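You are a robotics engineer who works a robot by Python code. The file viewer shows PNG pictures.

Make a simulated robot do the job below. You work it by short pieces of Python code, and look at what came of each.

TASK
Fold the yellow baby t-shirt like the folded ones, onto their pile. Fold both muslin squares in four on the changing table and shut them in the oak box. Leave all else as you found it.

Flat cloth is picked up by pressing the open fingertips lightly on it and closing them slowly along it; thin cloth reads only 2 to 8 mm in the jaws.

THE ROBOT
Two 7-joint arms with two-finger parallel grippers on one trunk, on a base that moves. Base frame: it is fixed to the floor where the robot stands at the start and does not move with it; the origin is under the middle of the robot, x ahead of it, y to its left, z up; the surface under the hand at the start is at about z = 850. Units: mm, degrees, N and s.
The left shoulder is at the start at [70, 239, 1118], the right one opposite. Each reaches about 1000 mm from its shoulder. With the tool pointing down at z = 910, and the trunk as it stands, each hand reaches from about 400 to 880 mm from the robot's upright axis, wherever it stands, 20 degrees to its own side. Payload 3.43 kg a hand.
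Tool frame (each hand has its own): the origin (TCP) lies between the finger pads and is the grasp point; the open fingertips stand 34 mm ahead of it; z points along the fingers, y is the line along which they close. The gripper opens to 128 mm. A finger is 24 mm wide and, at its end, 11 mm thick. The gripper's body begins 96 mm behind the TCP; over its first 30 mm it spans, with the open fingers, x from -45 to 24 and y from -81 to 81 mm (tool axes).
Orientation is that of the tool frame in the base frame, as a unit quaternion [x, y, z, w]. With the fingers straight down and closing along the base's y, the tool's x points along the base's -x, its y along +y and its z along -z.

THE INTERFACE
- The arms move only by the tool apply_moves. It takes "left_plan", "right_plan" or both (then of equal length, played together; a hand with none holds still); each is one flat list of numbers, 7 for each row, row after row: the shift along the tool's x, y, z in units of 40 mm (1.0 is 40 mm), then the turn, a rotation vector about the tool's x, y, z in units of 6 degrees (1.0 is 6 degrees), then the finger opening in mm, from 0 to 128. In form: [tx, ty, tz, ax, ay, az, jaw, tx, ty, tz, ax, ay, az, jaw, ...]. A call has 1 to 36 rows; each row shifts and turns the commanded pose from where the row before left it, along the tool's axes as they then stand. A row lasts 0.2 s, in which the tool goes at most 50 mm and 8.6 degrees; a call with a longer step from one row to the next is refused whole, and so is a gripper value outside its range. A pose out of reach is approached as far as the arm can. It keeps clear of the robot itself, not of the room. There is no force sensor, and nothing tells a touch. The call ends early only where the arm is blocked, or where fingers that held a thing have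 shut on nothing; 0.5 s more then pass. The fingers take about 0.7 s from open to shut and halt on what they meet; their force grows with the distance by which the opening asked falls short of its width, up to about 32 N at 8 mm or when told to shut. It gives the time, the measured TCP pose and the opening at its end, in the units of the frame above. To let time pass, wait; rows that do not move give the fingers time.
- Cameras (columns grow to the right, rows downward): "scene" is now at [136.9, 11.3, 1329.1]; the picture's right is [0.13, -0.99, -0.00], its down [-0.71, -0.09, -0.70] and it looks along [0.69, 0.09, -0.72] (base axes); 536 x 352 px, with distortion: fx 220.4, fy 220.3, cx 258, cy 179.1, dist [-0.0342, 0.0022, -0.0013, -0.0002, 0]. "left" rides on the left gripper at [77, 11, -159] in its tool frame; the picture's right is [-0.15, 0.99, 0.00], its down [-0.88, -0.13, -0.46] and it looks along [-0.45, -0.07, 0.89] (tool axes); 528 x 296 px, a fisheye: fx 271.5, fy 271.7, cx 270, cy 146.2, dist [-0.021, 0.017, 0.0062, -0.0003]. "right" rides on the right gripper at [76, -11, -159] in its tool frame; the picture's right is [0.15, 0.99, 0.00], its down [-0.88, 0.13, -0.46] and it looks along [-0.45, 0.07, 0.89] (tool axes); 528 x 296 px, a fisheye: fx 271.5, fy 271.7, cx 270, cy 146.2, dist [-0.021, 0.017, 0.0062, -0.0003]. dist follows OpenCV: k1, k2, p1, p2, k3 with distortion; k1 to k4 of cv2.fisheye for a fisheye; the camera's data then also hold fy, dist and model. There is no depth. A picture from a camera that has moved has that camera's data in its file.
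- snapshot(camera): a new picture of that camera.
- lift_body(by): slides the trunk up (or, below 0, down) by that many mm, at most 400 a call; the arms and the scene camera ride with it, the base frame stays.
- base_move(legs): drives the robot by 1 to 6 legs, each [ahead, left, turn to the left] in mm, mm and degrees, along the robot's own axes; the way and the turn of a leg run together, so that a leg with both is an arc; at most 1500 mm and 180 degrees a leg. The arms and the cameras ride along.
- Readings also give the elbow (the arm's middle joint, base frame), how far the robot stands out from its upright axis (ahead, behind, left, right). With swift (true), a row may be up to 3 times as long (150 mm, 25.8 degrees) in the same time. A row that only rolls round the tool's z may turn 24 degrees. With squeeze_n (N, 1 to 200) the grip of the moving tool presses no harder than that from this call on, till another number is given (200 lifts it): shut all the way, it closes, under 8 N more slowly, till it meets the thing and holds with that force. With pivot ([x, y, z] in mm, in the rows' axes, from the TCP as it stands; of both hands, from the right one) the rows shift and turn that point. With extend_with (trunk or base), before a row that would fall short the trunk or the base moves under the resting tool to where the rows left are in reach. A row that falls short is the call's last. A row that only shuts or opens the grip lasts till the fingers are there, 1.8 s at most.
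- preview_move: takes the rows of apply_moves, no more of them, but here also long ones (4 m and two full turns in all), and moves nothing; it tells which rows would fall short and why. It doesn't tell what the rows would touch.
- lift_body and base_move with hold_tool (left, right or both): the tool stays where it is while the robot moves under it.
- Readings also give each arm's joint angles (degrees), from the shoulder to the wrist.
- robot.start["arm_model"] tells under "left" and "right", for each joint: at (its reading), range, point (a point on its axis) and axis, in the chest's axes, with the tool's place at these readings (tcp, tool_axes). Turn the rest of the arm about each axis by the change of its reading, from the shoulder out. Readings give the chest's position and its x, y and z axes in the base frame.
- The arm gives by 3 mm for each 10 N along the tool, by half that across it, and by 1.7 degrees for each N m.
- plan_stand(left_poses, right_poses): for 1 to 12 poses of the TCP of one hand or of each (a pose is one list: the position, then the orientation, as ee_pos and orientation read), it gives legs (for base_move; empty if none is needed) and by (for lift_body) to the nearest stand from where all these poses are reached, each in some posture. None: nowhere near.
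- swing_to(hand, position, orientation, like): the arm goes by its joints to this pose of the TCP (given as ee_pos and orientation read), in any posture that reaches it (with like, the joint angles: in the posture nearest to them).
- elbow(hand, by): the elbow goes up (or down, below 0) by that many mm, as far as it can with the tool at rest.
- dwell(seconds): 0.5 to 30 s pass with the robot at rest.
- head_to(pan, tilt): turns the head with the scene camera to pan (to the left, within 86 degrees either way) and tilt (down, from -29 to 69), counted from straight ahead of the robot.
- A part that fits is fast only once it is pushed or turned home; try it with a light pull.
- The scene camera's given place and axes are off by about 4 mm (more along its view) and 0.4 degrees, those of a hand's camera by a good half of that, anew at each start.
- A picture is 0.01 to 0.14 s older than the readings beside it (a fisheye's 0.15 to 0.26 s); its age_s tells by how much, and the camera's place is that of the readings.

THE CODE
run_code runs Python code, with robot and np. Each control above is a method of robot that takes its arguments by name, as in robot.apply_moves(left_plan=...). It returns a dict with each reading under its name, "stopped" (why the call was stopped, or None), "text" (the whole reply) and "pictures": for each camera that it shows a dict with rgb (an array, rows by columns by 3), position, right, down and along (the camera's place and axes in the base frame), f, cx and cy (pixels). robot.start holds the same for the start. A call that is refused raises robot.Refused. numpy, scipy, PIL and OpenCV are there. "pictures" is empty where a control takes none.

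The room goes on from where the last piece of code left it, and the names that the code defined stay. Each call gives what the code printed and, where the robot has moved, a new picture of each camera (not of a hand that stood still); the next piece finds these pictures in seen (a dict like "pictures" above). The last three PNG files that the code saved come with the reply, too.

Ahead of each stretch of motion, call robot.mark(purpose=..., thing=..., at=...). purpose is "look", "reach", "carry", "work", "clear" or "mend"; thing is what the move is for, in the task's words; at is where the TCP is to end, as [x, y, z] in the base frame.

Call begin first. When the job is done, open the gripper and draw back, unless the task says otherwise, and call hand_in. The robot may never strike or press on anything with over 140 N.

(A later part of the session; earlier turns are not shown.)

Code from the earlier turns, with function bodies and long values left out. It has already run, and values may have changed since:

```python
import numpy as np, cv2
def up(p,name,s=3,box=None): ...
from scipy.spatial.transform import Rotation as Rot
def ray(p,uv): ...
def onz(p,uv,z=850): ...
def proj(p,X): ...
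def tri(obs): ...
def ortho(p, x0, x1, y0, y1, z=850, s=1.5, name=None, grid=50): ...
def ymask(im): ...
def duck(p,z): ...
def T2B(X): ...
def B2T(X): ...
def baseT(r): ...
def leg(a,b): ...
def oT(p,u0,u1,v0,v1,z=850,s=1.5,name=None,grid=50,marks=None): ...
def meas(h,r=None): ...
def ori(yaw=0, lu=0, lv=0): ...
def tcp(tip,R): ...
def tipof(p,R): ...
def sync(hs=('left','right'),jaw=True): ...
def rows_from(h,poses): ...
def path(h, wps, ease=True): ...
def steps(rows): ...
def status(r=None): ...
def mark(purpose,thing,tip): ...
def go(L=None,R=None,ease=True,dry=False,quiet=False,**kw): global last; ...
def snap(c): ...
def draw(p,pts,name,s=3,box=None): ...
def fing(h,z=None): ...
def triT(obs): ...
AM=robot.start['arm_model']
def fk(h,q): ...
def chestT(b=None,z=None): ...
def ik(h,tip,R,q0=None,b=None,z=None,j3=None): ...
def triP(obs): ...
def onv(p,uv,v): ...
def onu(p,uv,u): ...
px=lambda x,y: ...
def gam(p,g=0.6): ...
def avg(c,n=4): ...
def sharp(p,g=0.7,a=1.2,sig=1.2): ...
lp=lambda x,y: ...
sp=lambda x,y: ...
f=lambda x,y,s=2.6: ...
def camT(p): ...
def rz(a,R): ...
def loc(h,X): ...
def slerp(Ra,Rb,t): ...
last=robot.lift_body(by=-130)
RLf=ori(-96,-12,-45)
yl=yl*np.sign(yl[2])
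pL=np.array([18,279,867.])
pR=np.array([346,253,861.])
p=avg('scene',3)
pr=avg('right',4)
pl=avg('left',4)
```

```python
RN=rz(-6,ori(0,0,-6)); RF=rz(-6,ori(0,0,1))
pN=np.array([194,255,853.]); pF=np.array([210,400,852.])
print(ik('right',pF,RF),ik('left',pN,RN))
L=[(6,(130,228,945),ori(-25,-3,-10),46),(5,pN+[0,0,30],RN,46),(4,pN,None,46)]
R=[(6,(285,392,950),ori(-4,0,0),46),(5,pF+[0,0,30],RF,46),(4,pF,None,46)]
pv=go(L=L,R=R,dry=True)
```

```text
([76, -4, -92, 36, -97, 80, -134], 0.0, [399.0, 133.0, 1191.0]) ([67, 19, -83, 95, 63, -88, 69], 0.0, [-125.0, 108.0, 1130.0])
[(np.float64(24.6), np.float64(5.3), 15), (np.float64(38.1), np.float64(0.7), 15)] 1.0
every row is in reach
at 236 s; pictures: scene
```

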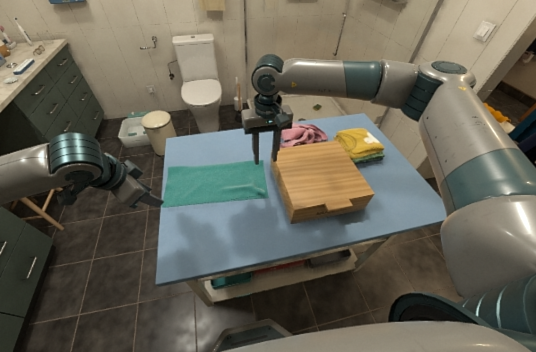

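```python
mark('reach','teal muslin square',pF)
go(L=L,R=R)
p=avg('scene',3); up(p,'a.png',4,(100,50,340,240))
```

```text
left tip [193.4 254.  853.4] err [-0.5 -1.   0.4] deg 0.3 gap 46.2 j [68, 20, -84, 96, 63, -88, 70]
right tip [208.6 400.5 852.8] err [-1.4  0.5  0.8] deg 0.1 gap 46.2 j [78, -3, -94, 39, -95, 79, -131]
t 238.9 stopped None chest z 1289.6 base [ 219.8 -347.9   89.5]
["left joints allow a turn about the tool's z of: [250.0, -120.0]", "right joints allow a turn about the tool's z of: [300.0, -40.0]"]
at 239 s; pictures: scene, right, left, a.png
```

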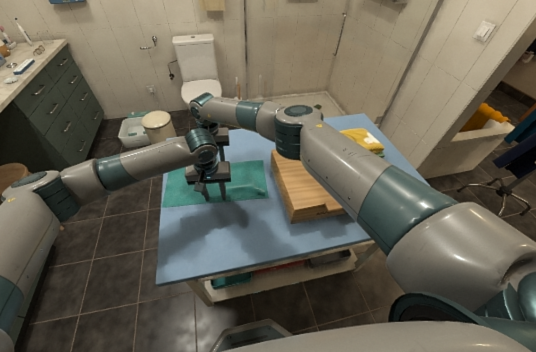

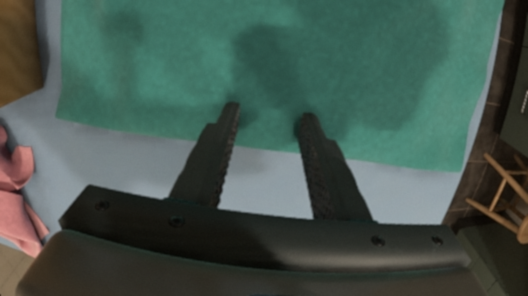

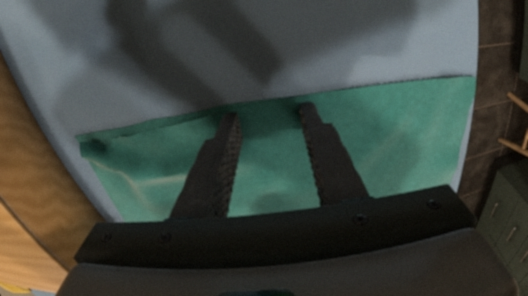

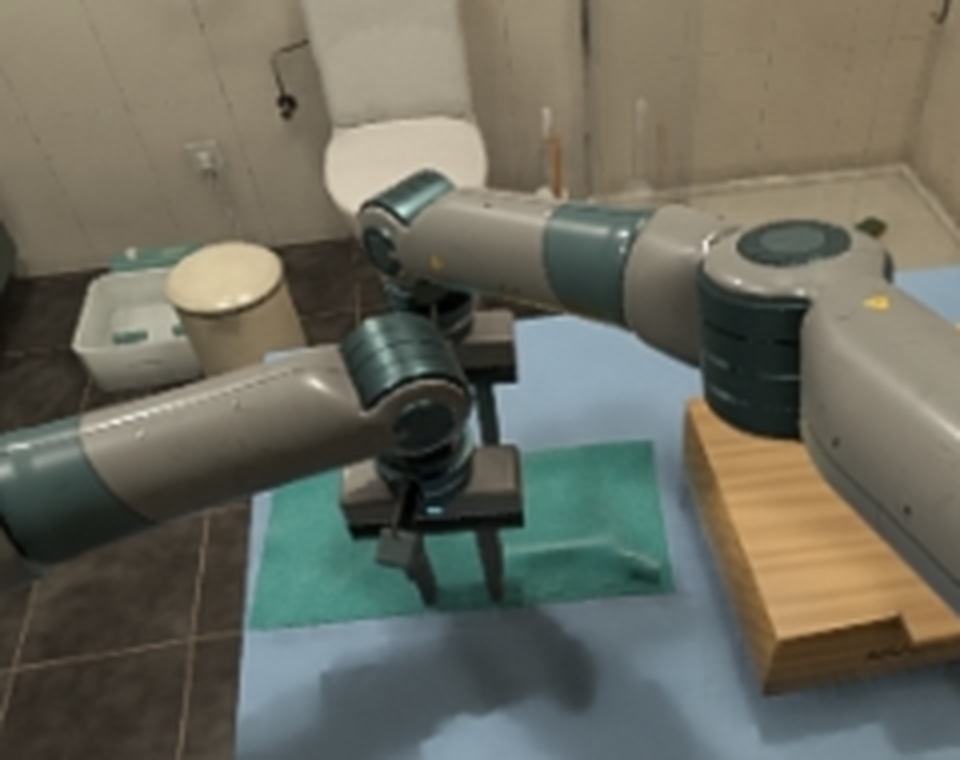

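```python
pl=seen['left']; pr=seen['right']
print(onz(camT(pl),[(77,136),(474,75)],853).round(0), onz(camT(pr),[(56,118),(464,171)],855).round(0))
mark('work','teal muslin square',pF)
go(L=[(1,pN+[0,0,-1.8],None,46),(8,None,None,0),(1,None,None,0)],R=[(1,pF+[1,0,-1.3],None,46),(8,None,None,0),(1,None,None,0)])
```

```text
[[372. 217. 853.]
 [  8. 251. 853.]] [[412. 399. 855.]
 [  5. 441. 855.]]
left tip [194.  254.5 853.2] err [-0.3 -0.6  2. ] deg 0.5 gap 5.2 j [68, 20, -84, 96, 63, -88, 70]
right tip [209.8 400.6 852.6] err [-1.2  0.6  1.9] deg 0.2 gap 2.2 j [78, -3, -94, 39, -95, 79, -132]
t 242.5 stopped None chest z 1289.5 base [ 219.8 -347.9   89.5]
["left joints allow a turn about the tool's z of: [250.0, -130.0]", "right joints allow a turn about the tool's z of: [300.0, -40.0]"]
at 243 s; pictures: scene, right, left
```

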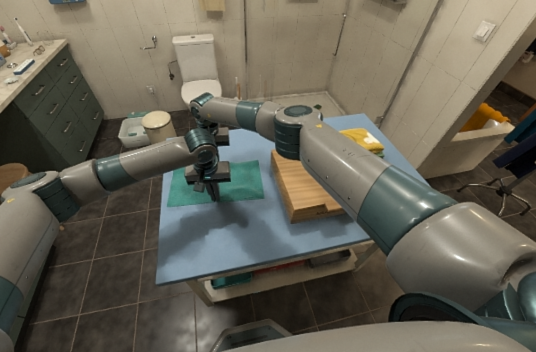

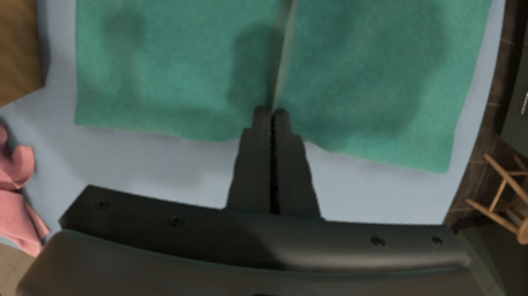

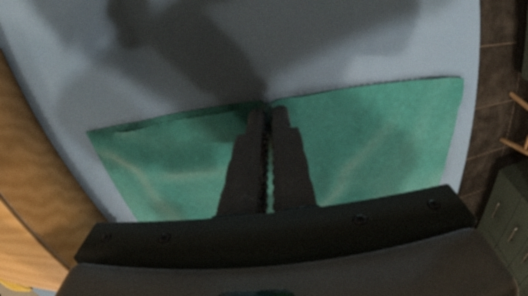

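```python
def pair(wps,half,splL=-6,splR=1,dz=(0,0)):
    # wps: (rows, centre, ang, lean, jaw); ang = direction from left tip to right tip (0 = +u); lean = toward the pair's far side
    L=[];R=[]
    for n,c,a,ln,j in wps:
        c=np.array(c,float); d=half*np.array([np.cos(np.radians(a)),np.sin(np.radians(a)),0])
        rx=Rot.from_euler('x',-ln,degrees=True)
        L.append((n,c-d+[0,0,dz[0]],rz(a,rx*ori(-90,splL,0)),j)); R.append((n,c+d+[0,0,dz[1]],rz(a,rx*ori(-90,splR,0)),j))
    return L,R
L,R=pair([(4,(202,326,900),83.7,0,0),(7,(210,300,1040),75,0,0)],73)
print(L[0][1],R[0][1],np.degrees((L[0][2].inv()*RN).magnitude()),np.degrees((R[0][2].inv()*RF).magnitude()))
pv=go(L=L,R=R,dry=True)
if 'every row' in pv['text']:
    mark('work','teal muslin square',R[-1][1])
    go(L=L,R=R)
    p=avg('scene',3); up(p,'a.png',5,(130,70,310,240))
```

```text
[193.98939529 253.44085025 900.        ] [210.01060471 398.55914975 900.        ] 0.29999999999999327 0.30000000000000127
[(np.float64(27.1), np.float64(1.2), 11), (np.float64(27.5), np.float64(1.2), 11)] 1.0
every row is in reach
left tip [ 190.5  229.1 1039.3] err [-0.7 -0.3 -0.7] deg 0.3 gap 5.2 j [82, 22, -75, 107, 80, -101, 68]
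right tip [ 228.1  371.4 1039.1] err [-0.8  0.9 -0.9] deg 0.2 gap 2.2 j [92, 7, -89, 62, -88, 92, -110]
t 245.3 stopped None chest z 1287.9 base [ 219.8 -347.9   89.5]
["left joints allow a turn about the tool's z of: [240.0, -100.0]", "right joints allow a turn about the tool's z of: [280.0, -60.0]"]
at 246 s; pictures: scene, right, left, a.png
```

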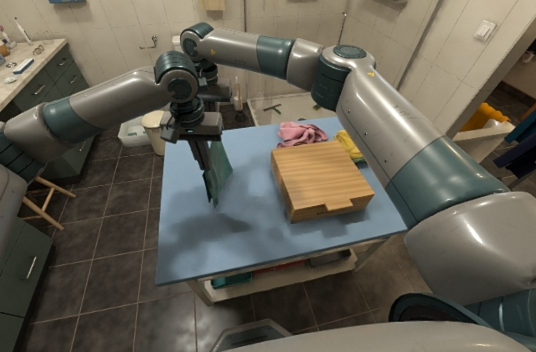

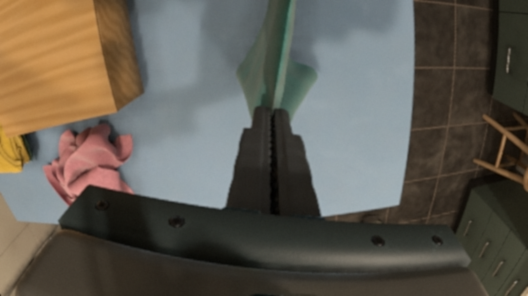

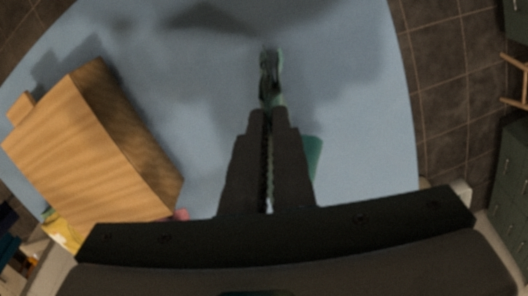

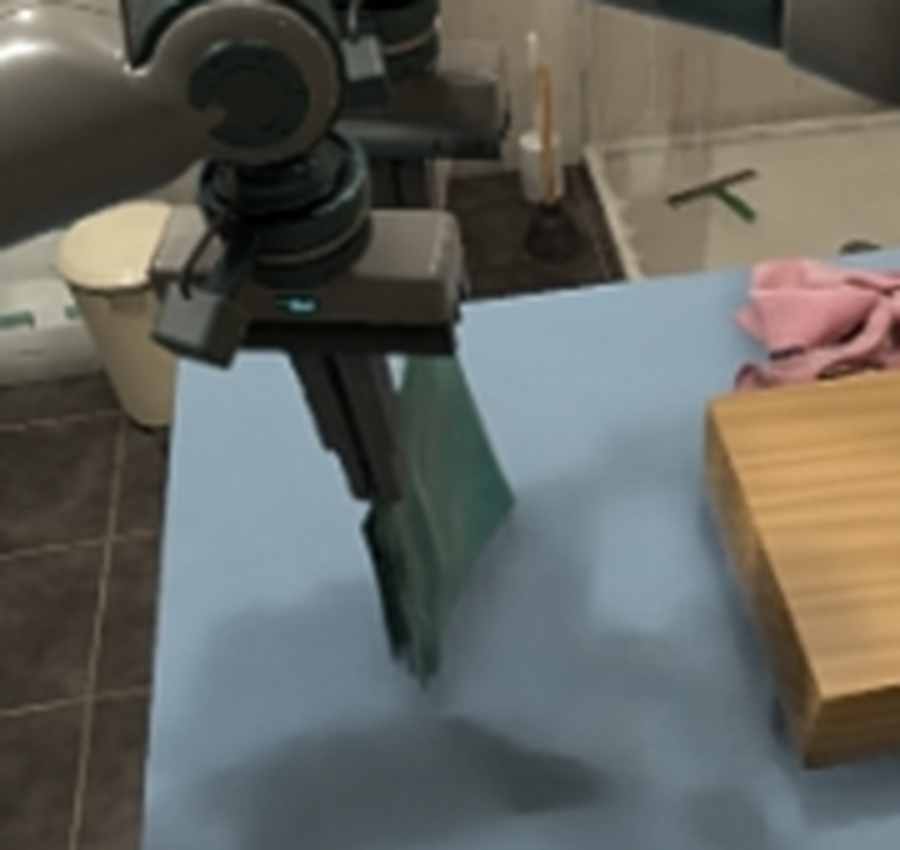

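```python
L,R=pair([(4,(240,180,1045),50,6,0),(4,(275,50,1045),22,14,0),(4,(295,-50,1030),2,22,0),(3,(295,-48,980),0,24,0),(4,(295,25,962),0,26,0),(4,(295,115,918),0,29,0),(6,(295,200,868),0,32,0)],73)
for k in (2,3,6): print(ik('left',L[k][1],L[k][2]),ik('right',R[k][1],R[k][2]))
pv=go(L=L,R=R,dry=True)
```

```text
([74, 19, -75, 131, 103, -92, 26], 0.0, [-125.0, 126.0, 1185.0]) ([87, 39, -89, 138, -70, 88, 6], 0.0, [707.0, 71.0, 1275.0])
([66, 19, -75, 128, 97, -96, 20], 0.0, [-126.0, 106.0, 1126.0]) ([79, 40, -89, 136, -77, 89, 6], 0.0, [711.0, 62.0, 1221.0])
([65, 10, -75, 65, 93, -102, -33], 0.0, [-56.0, 116.0, 1119.0]) ([72, 23, -89, 72, -79, 100, -40], 0.0, [603.0, 105.0, 1166.0])
[(np.float64(33.9), np.float64(7.3), 29), (np.float64(47.2), np.float64(7.3), 29)] 1.0
every row is in reach
at 247 s; pictures: scene
```

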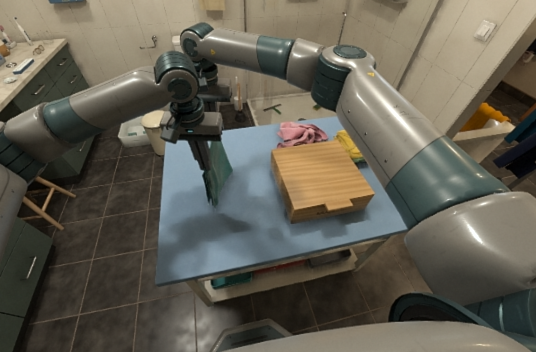

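```python
mark('work','teal muslin square',R[-1][1])
go(L=L,R=R)
p=avg('scene',3); up(p,'a.png',6,(170,150,330,290))
oT(p,130,480,-30,300,856,2.5,'b.png',grid=25)
```

```text
left tip [221.9 199.8 866.3] err [-0.  -0.1 -1.7] deg 0.2 gap 4.8 j [66, 11, -78, 67, 96, -101, -31]
right tip [367.5 199.9 867.6] err [-0.5 -0.1 -0.4] deg 0.2 gap 2.2 j [77, 24, -98, 74, -73, 94, -40]
t 254.1 stopped None chest z 1288.1 base [ 219.8 -347.9   89.5]
["left joints allow a turn about the tool's z of: [140.0, -200.0]", "right joints allow a turn about the tool's z of: [230.0, -130.0]"]
at 254 s; pictures: scene, right, left, a.png, b.png
```

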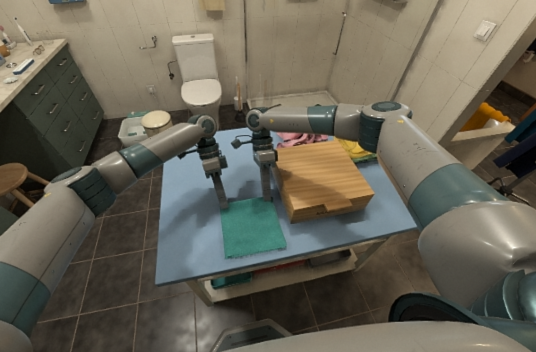

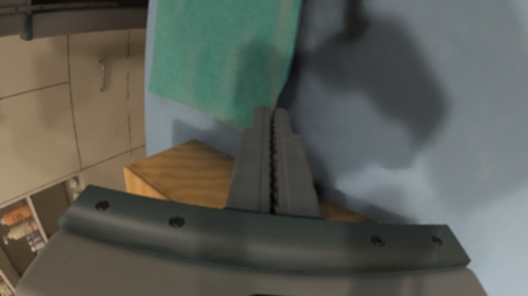

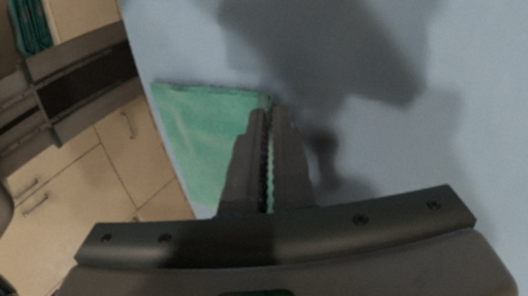

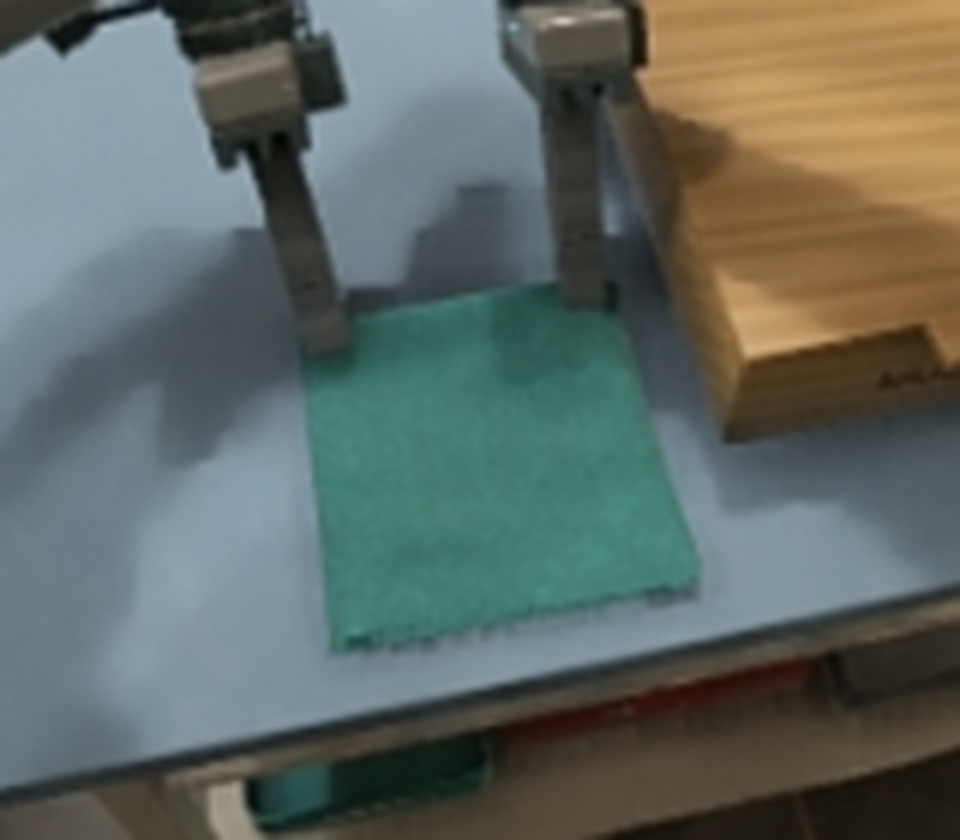

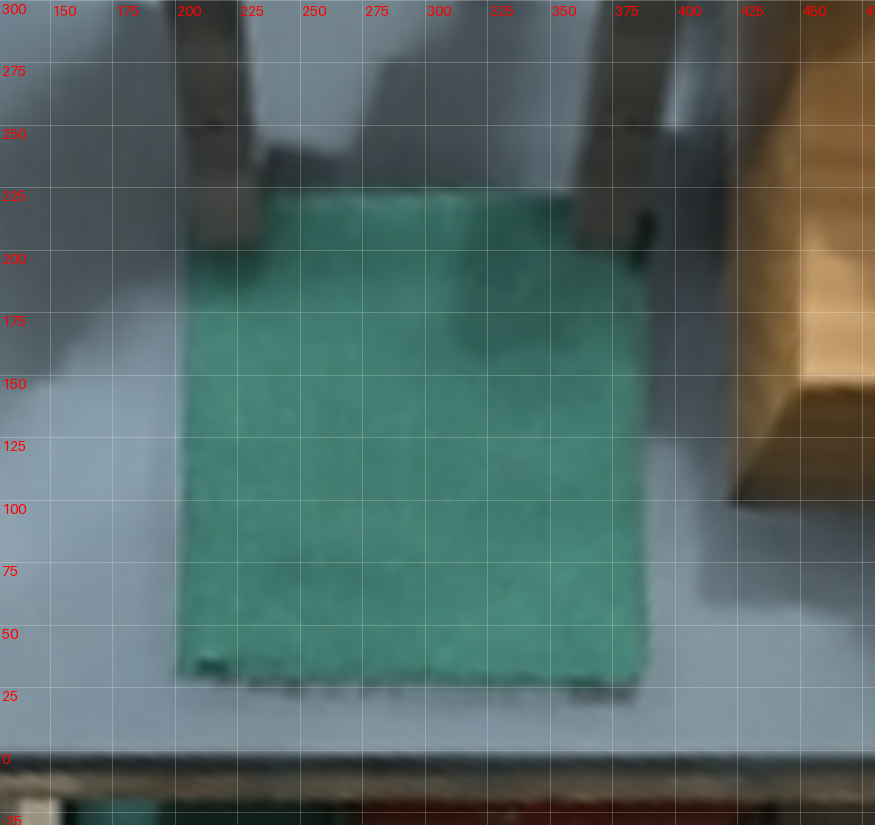

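```python
pL,RLc=L[-1][1],L[-1][2]; pR,RRc=R[-1][1],R[-1][2]
def upy(Rm):
    y=Rm.apply([0,1,0]); return y*np.sign(y[2])
mark('clear','teal muslin square',(420,400,1010))
LL=[(3,pL+7*upy(RLc),None,18),(4,pL+7*upy(RLc)+[0,36,24],None,18),(9,(110,220,1040),ori(-90,-25,0),40)]
RR_=[(3,pR+7*upy(RRc),None,18),(4,pR+7*upy(RRc)+[0,36,24],None,18),(4,(365,300,975),ori(-75,0,12),30),(5,(430,410,1010),ori(-50,0,-4),46)]
pv=go(L=LL,R=RR_,dry=True)
if 'every row' in pv['text']:
    go(L=LL,R=RR_)
    p=avg('scene',3); up(p,'a.png',5,(190,90,400,280))
    pr=avg('right',4); up(pr,'b.png',2.5)
```

```text
[(np.float64(29.9), np.float64(4.1), 16), (np.float64(33.3), np.float64(6.3), 16)] 1.0
every row is in reach
left tip [ 109.   219.7 1038.6] err [-1.  -0.1 -1.4] deg 0.3 gap 41.1 j [70, 42, -63, 111, 92, -85, -25]
right tip [ 428.6  410.5 1008.9] err [-1.5  0.7 -1.1] deg 0.4 gap 46.2 j [91, 27, -93, 70, -91, 85, -88]
t 258.4 stopped None chest z 1288.7 base [ 219.8 -347.9   89.5]
["left joints allow a turn about the tool's z of: [140.0, -190.0]", "right joints allow a turn about the tool's z of: [260.0, -80.0]"]
at 258 s; pictures: scene, right, left, a.png, b.png
```

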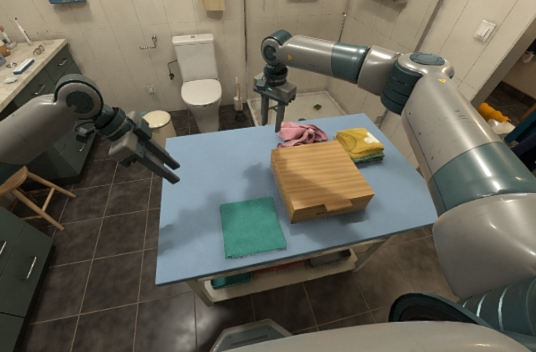

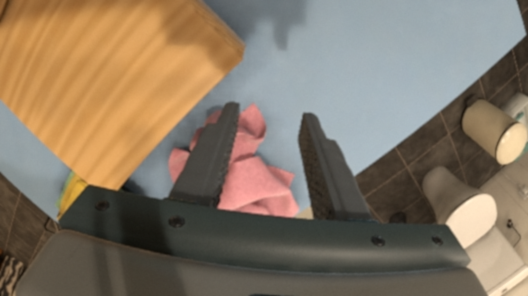

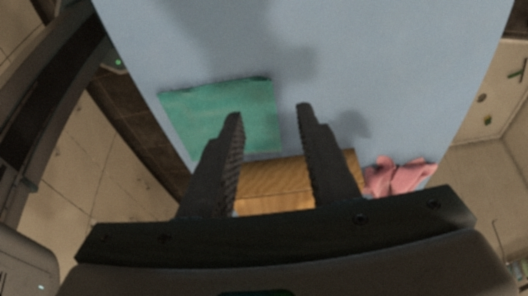

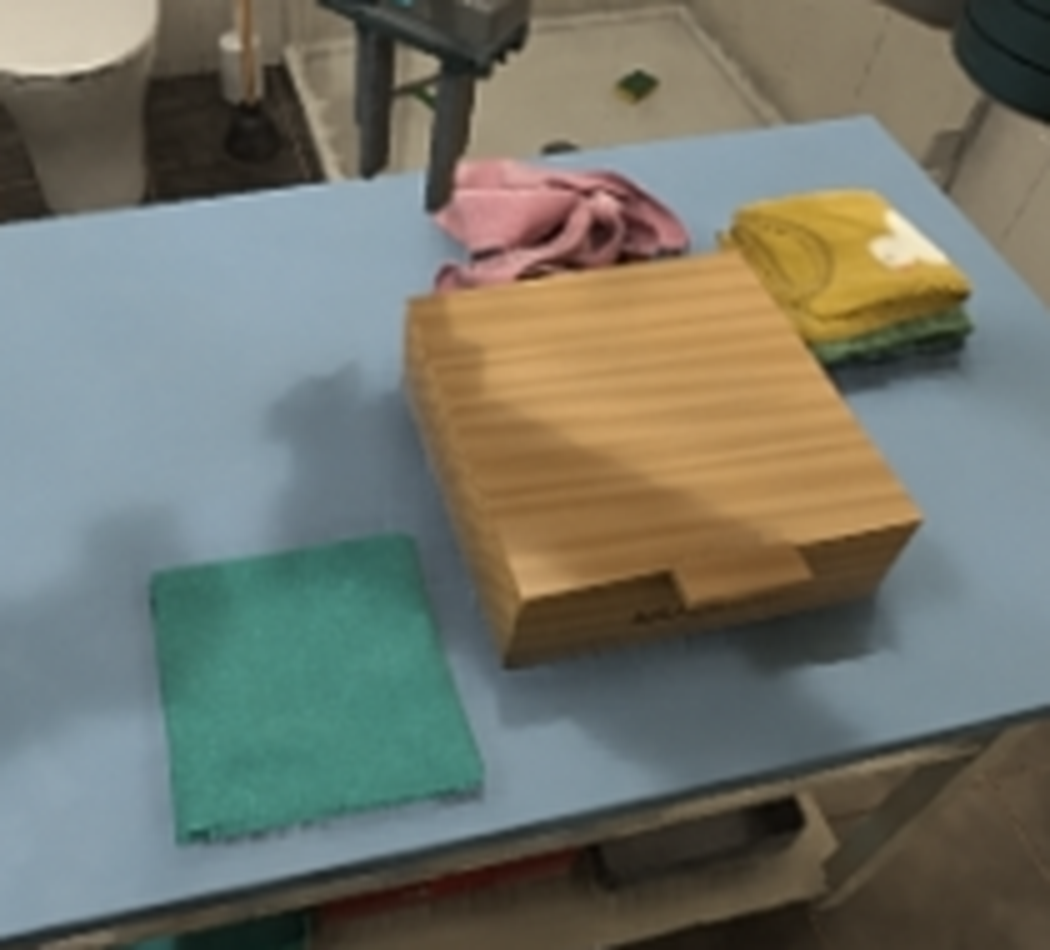

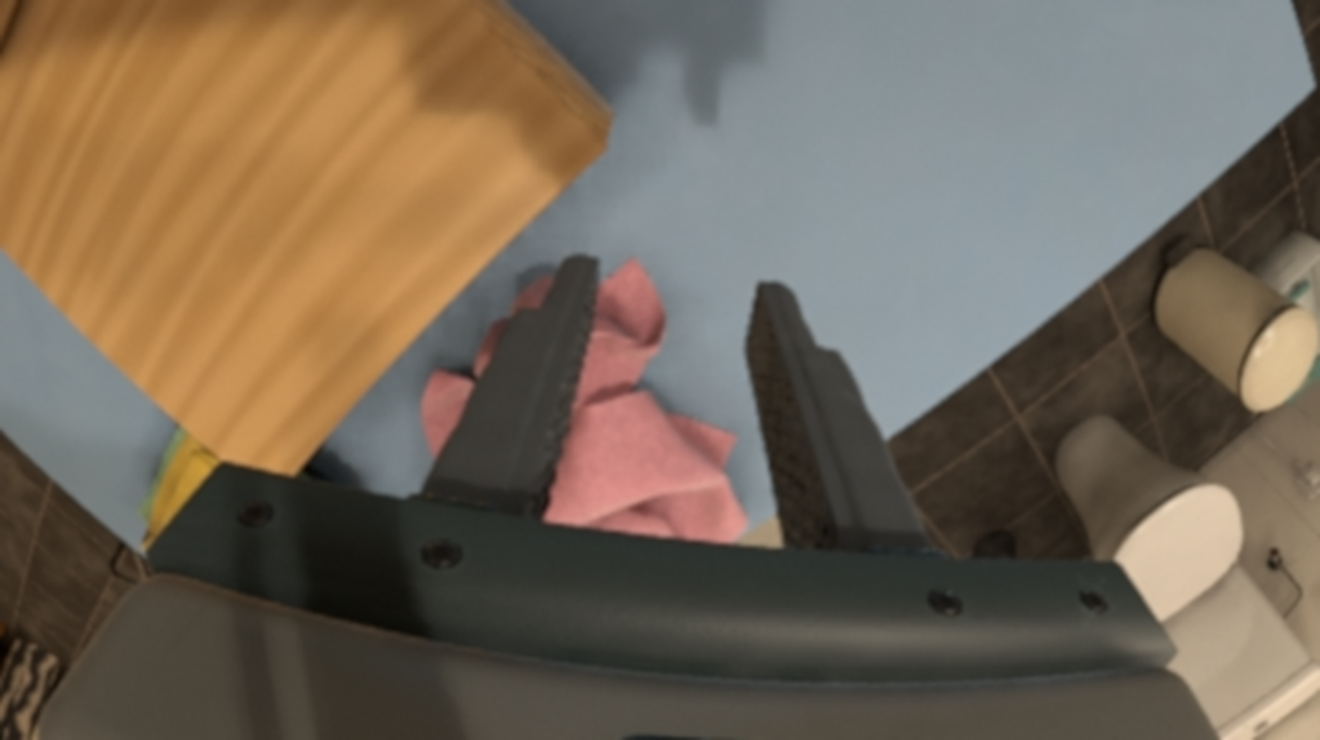

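```python
pr=avg('right',8); p=avg('scene',8); pl=avg('left',6)
up(sharp(pr,1.0),'a.png',8,(165,90,315,225))
up(sharp(p,1.0),'b.png',14,(268,112,338,156))
up(sharp(pl,1.0),'c.png',10,(350,140,450,205))
PK1=pr
print(onz(camT(pr),[(253,103),(294,174),(298,208)],852).round(0))
print(triP([(pr,(294,174)),(p,(276.5,134))]))
```

```text
[[469. 433. 852.]
 [502. 564. 852.]
 [543. 627. 852.]]
(array([512.3, 580.1, 826.7]), [array([-0.3,  0.3]), array([-0.1,  0. ])])
at 258 s; pictures: a.png, b.png, c.png
```

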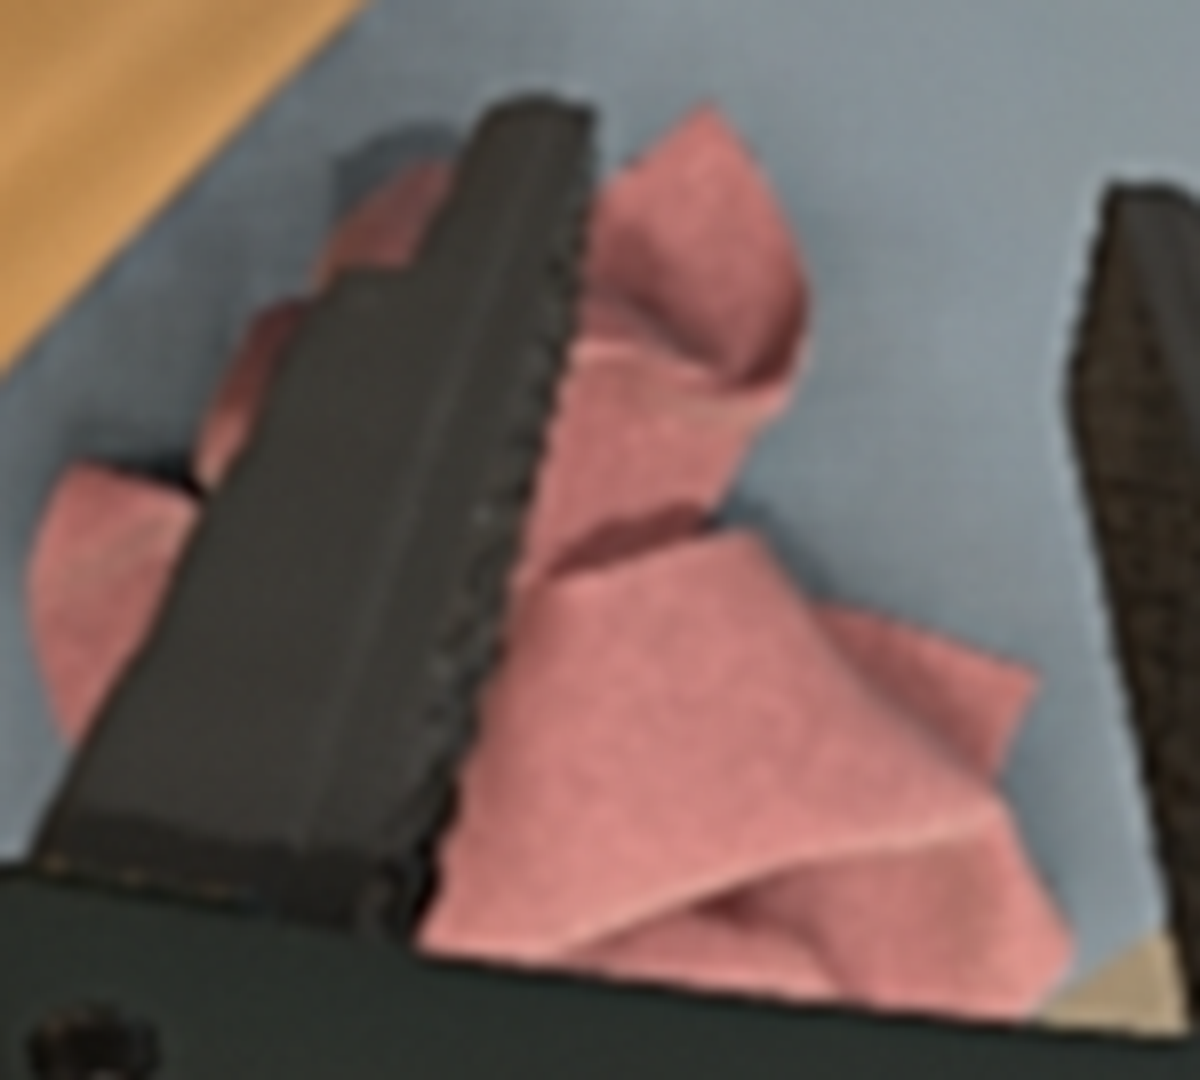

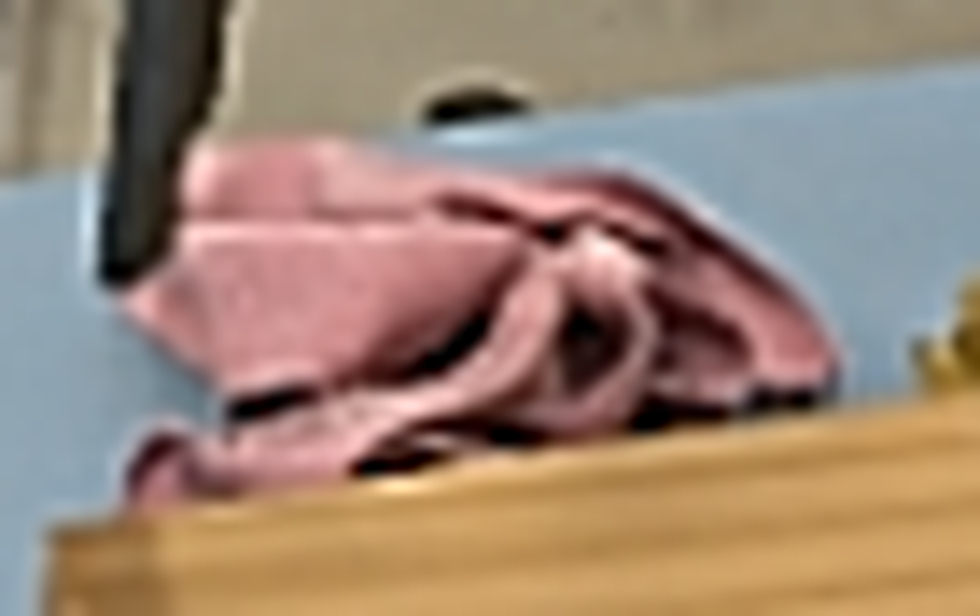

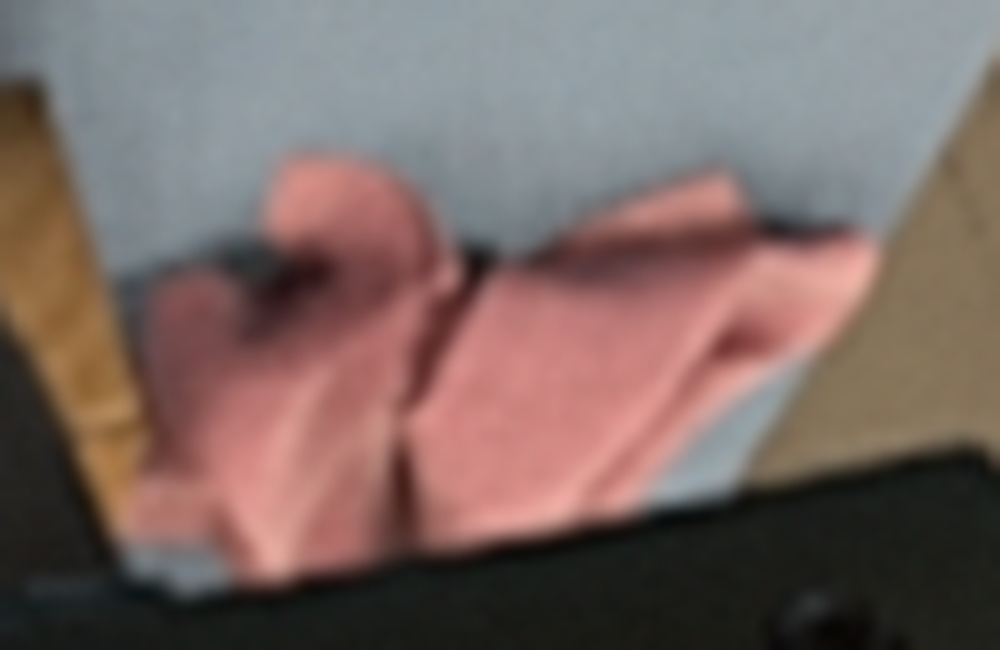

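```python
oT(sharp(pr,1.0),430,620,390,640,853,4,'a.png',grid=20)
oT(sharp(pl,1.0),430,620,390,640,853,4,'b.png',grid=20)
for a,b in [((253,102.5),(378,155.5)),((294.5,174),(422,157)),((262.5,141),(395,167.5)),((258.5,156.5),(399.5,166)),((289,189.5),(425,164))]:
    print(triP([(pr,a),(pl,b)]))
```

```text
(array([470.8, 434.3, 844.7]), [array([-0.1, -0. ]), array([ 0.1, -0. ])])
(array([503.4, 565.5, 847.9]), [array([-0.5, -0.5]), array([0.4, 0. ])])
(array([492.6, 476.3, 871.2]), [array([-0.7, -0.5]), array([ 0.5, -0. ])])
(array([521.4, 501.6, 852. ]), [array([0.1, 0.1]), array([-0.1, -0. ])])
(array([526.3, 579. , 856.2]), [array([-0.3, -0.2]), array([0.2, 0. ])])
at 258 s; pictures: a.png, b.png
```

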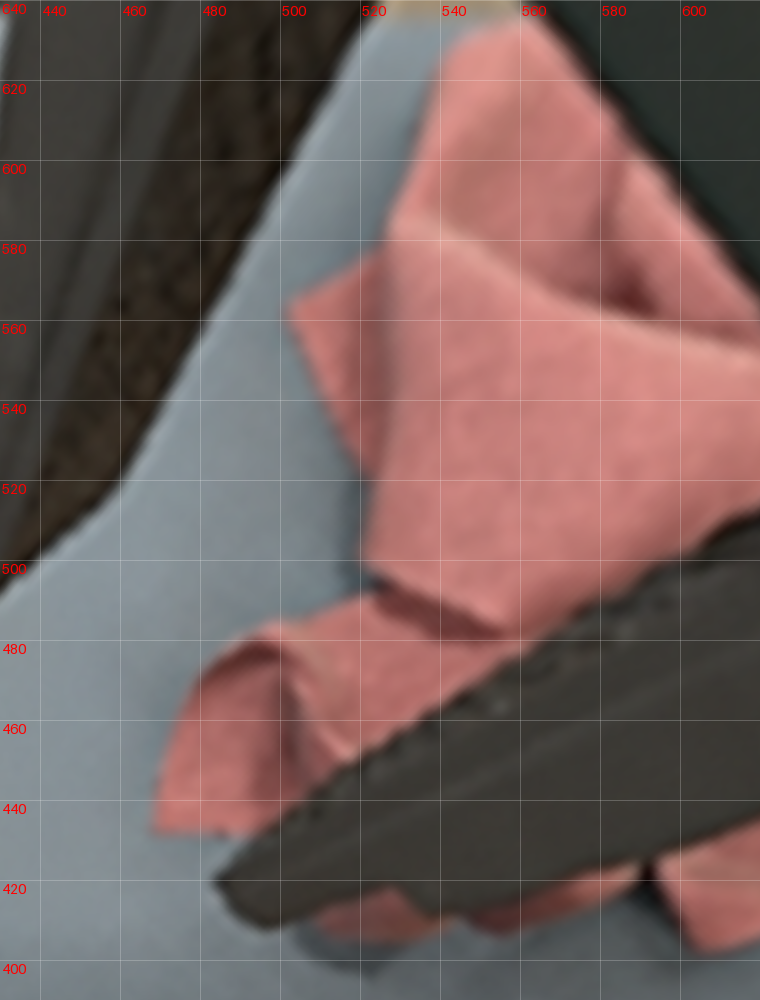

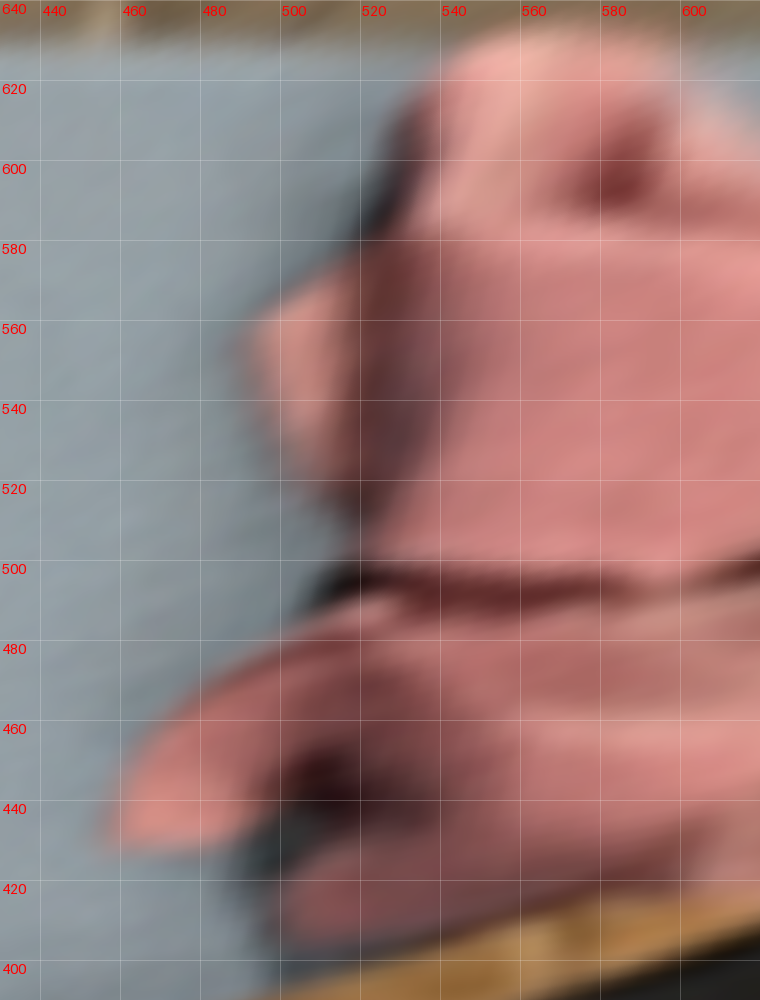

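```python
Rp=ori(-45,0,0)
W=[(6,(461,464,880),Rp,46),(3,(461,465,850.5),None,46),(1,None,None,46),(6,(411,445,850.5),None,46),(3,(420,442,878),None,46)]
print(ik('right',(461,465,850.5),Rp))
pv=go(R=W,dry=True)
if 'every row' in pv['text']:
    mark('reach','pink muslin square',(461,465,850.5))
    go(R=W[:2],quiet=False)
    mark('work','pink muslin square',(411,445,850.5))
    go(R=W[3:])
    pr=avg('right',5); oT(sharp(pr,1.0),370,560,370,560,852,4.5,'a.png',grid=20)
    p=avg('scene',4); up(sharp(p,1.0),'b.png',10,(250,110,340,165))
```

```text
([77, 8, -93, 20, -90, 77, -123], 0.0, [495.0, 137.0, 1196.0])
[(np.float64(33.2), np.float64(1.1), 19)] 1.0
every row is in reach
left tip [ 108.4  219.1 1038.8] err [-1.6 -0.7 -1.2] deg 0.3 gap 41.1 j [70, 42, -63, 111, 92, -85, -24]
right tip [459.9 467.4 852. ] err [-1.4  2.7  1.5] deg 0.6 gap 46.2 j [78, 10, -93, 24, -90, 78, -121]
t 260.5 stopped None chest z 1288.9 base [ 219.8 -347.9   89.5]
["right joints allow a turn about the tool's z of: [290.0, -50.0]"]
left tip [ 108.9  219.7 1038.5] err [-1.1 -0.1 -1.5] deg 0.3 gap 41.1 j [70, 42, -63, 111, 92, -85, -24]
right tip [419.7 441.9 876.9] err [-0.4  0.2 -1.1] deg 0.5 gap 46.2 j [80, 16, -94, 46, -92, 79, -105]
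t 263.5 stopped None chest z 1288.7 base [ 219.8 -347.9   89.5]
["right joints allow a turn about the tool's z of: [280.0, -60.0]"]
at 263 s; pictures: scene, right, a.png, b.png
```

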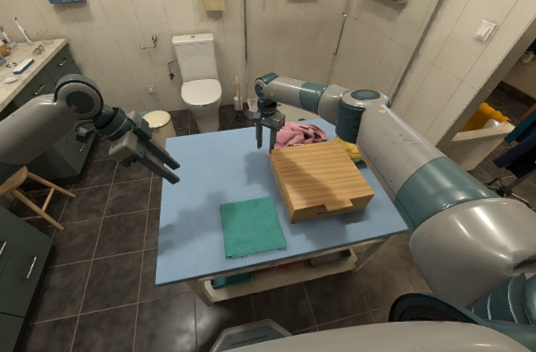

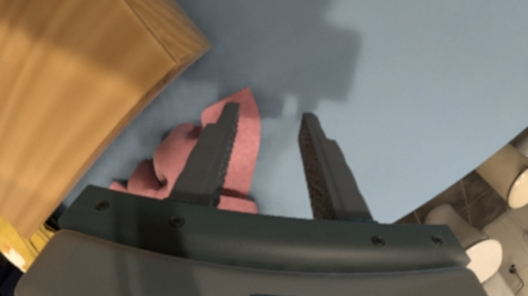

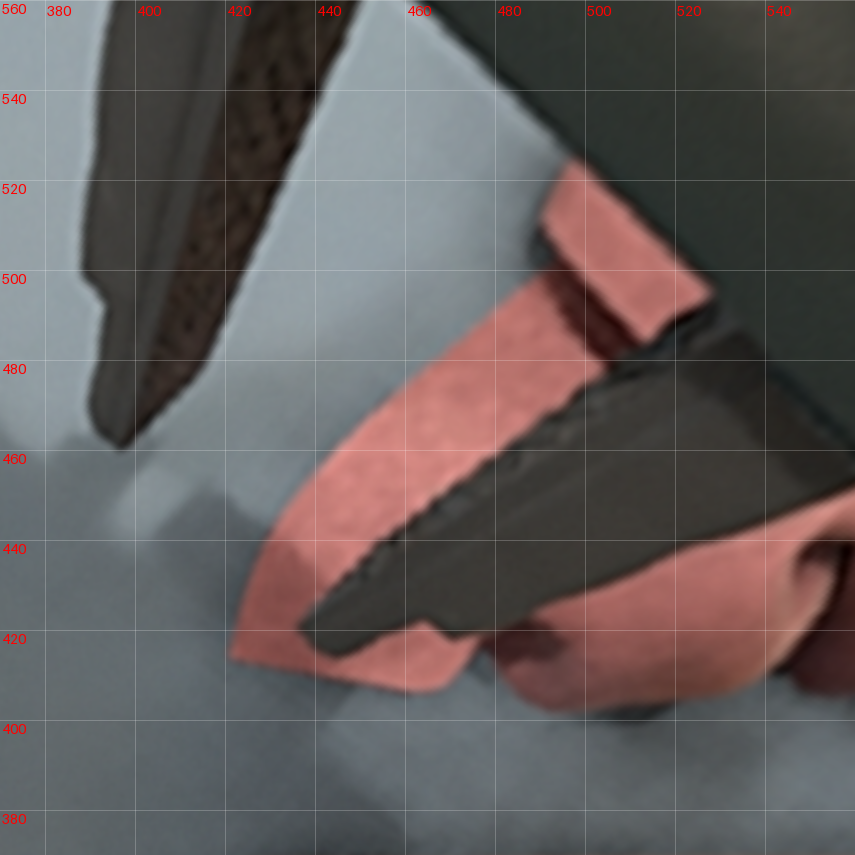

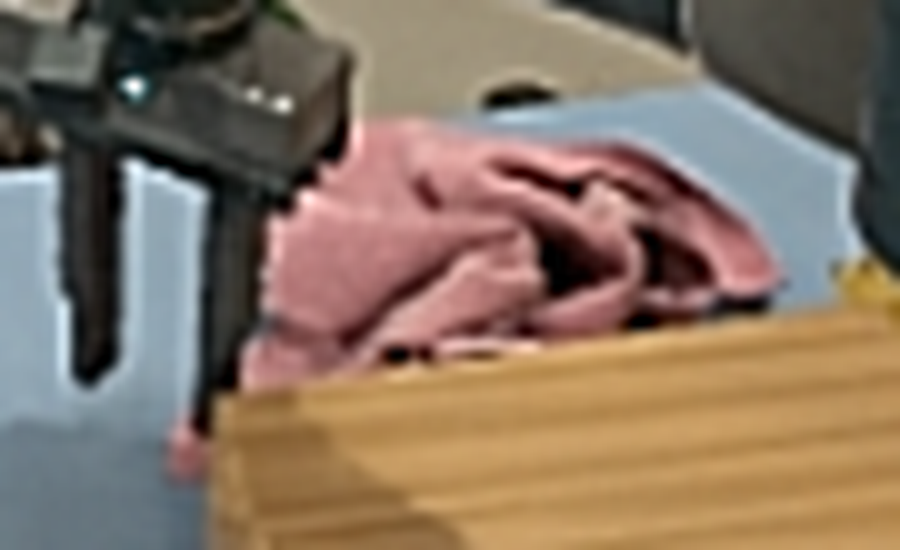

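```python
Rp=ori(-57,0,0)
mark('reach','pink muslin square',(451,431,850.5))
go(R=[(4,(451,430.5,874),Rp,43),(3,(451.5,430.5,850.3),None,43)])
pr=avg('right',3); up(sharp(pr,1.0),'a.png',6,(200,60,340,200))
```

```text
left tip [ 108.8  219.  1039. ] err [-1.2 -0.8 -1. ] deg 0.3 gap 41.1 j [70, 42, -63, 111, 92, -85, -25]
right tip [451.5 430.2 852.5] err [-0.2 -0.1  2.2] deg 0.5 gap 43.3 j [79, 20, -94, 49, -93, 77, -94]
t 265.2 stopped None chest z 1288.9 base [ 219.8 -347.9   89.5]
["right joints allow a turn about the tool's z of: [260.0, -70.0]"]
at 265 s; pictures: scene, right, a.png
```

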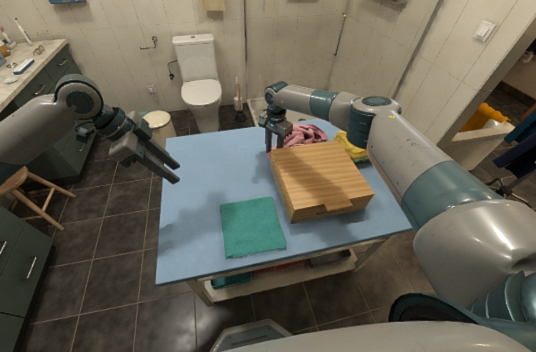

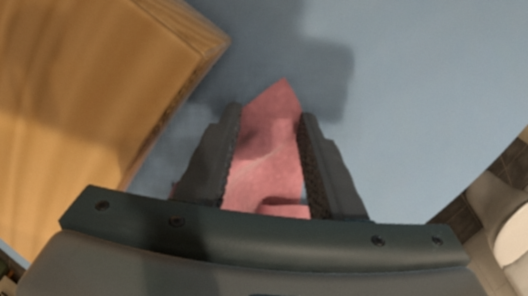

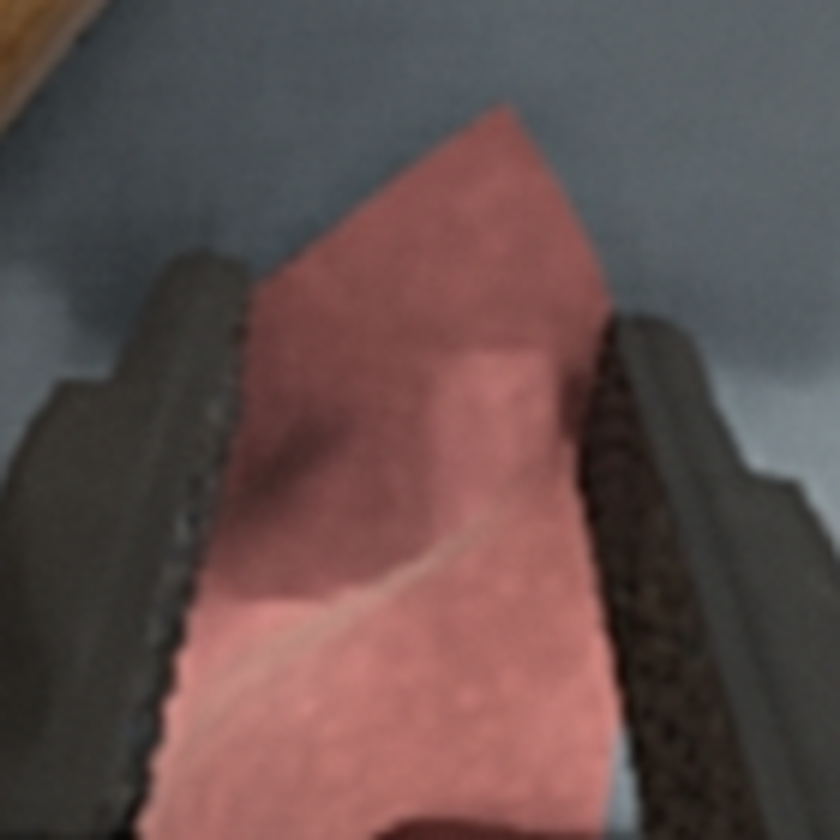

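```python
mark('work','pink muslin square',(451,431,850.5))
r=go(R=[(8,None,None,0),(1,None,None,0)])
pr=avg('right',3); up(sharp(pr,1.0),'a.png',6,(200,60,340,200))
```

```text
left tip [ 109.   219.4 1038.7] err [-1.  -0.4 -1.3] deg 0.3 gap 41.1 j [70, 42, -63, 111, 92, -85, -25]
right tip [451.1 429.9 852.6] err [-0.4 -0.5  2.3] deg 0.2 gap 3.0 j [79, 20, -94, 49, -93, 77, -93]
t 268.2 stopped None chest z 1288.7 base [ 219.8 -347.9   89.5]
["right joints allow a turn about the tool's z of: [260.0, -70.0]"]
at 268 s; pictures: scene, right, a.png
```

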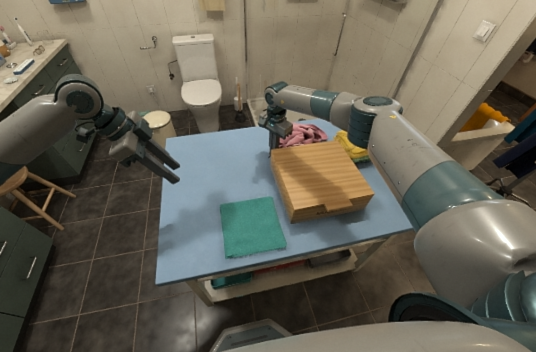

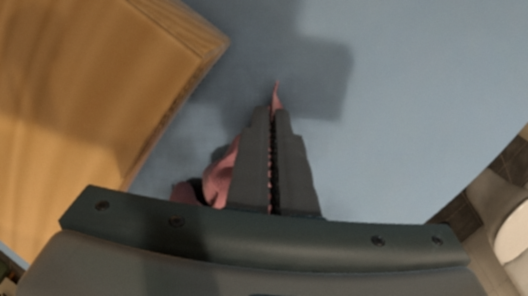

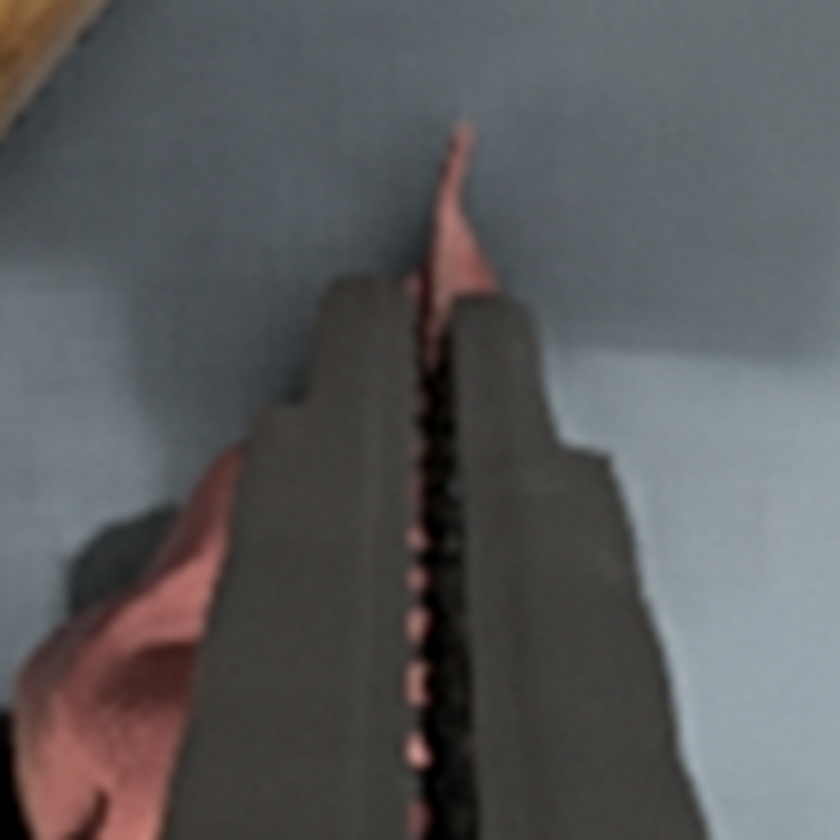

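```python
R=[(5,(400,440,980),ori(-65,5,0),0),(7,(325,415,1200),ori(-80,28,0),0),(6,(300,330,1370),rz(15,ori(-90,50)),0),(7,(290,200,1395),rz(35,ori(-90,60)),0)]
L=[(12,(80,230,1060),ori(-90,-50),50),(13,(100,235,1090),rz(-20,ori(-90,-72)),60)]
pv=go(L=L,R=R,dry=True)
if 'every row' in pv['text']:
    mark('work','pink muslin square',R[-1][1])
    go(L=L,R=R)
    p=avg('scene',4); up(sharp(p,1.0),'a.png',4,(130,0,350,260))
```

```text
[(np.float64(5.0), np.float64(2.3), 25), (np.float64(36.8), np.float64(4.0), 25)] 1.0
every row is in reach
left tip [ 100.   234.8 1088.3] err [-0.1 -0.1 -1.8] deg 0.3 gap 58.8 j [54, 40, -45, 84, 131, -86, -74]
right tip [ 289.2  200.6 1395.3] err [-0.8  0.8  0.2] deg 0.5 gap 2.6 j [96, 29, -59, 73, -35, 100, -56]
t 274.5 stopped None chest z 1288.1 base [ 219.8 -347.9   89.5]
["left joints allow a turn about the tool's z of: [110.0, -270.0]", "right joints allow a turn about the tool's z of: [270.0, -130.0]"]
at 276 s; pictures: scene, right, left, a.png
```

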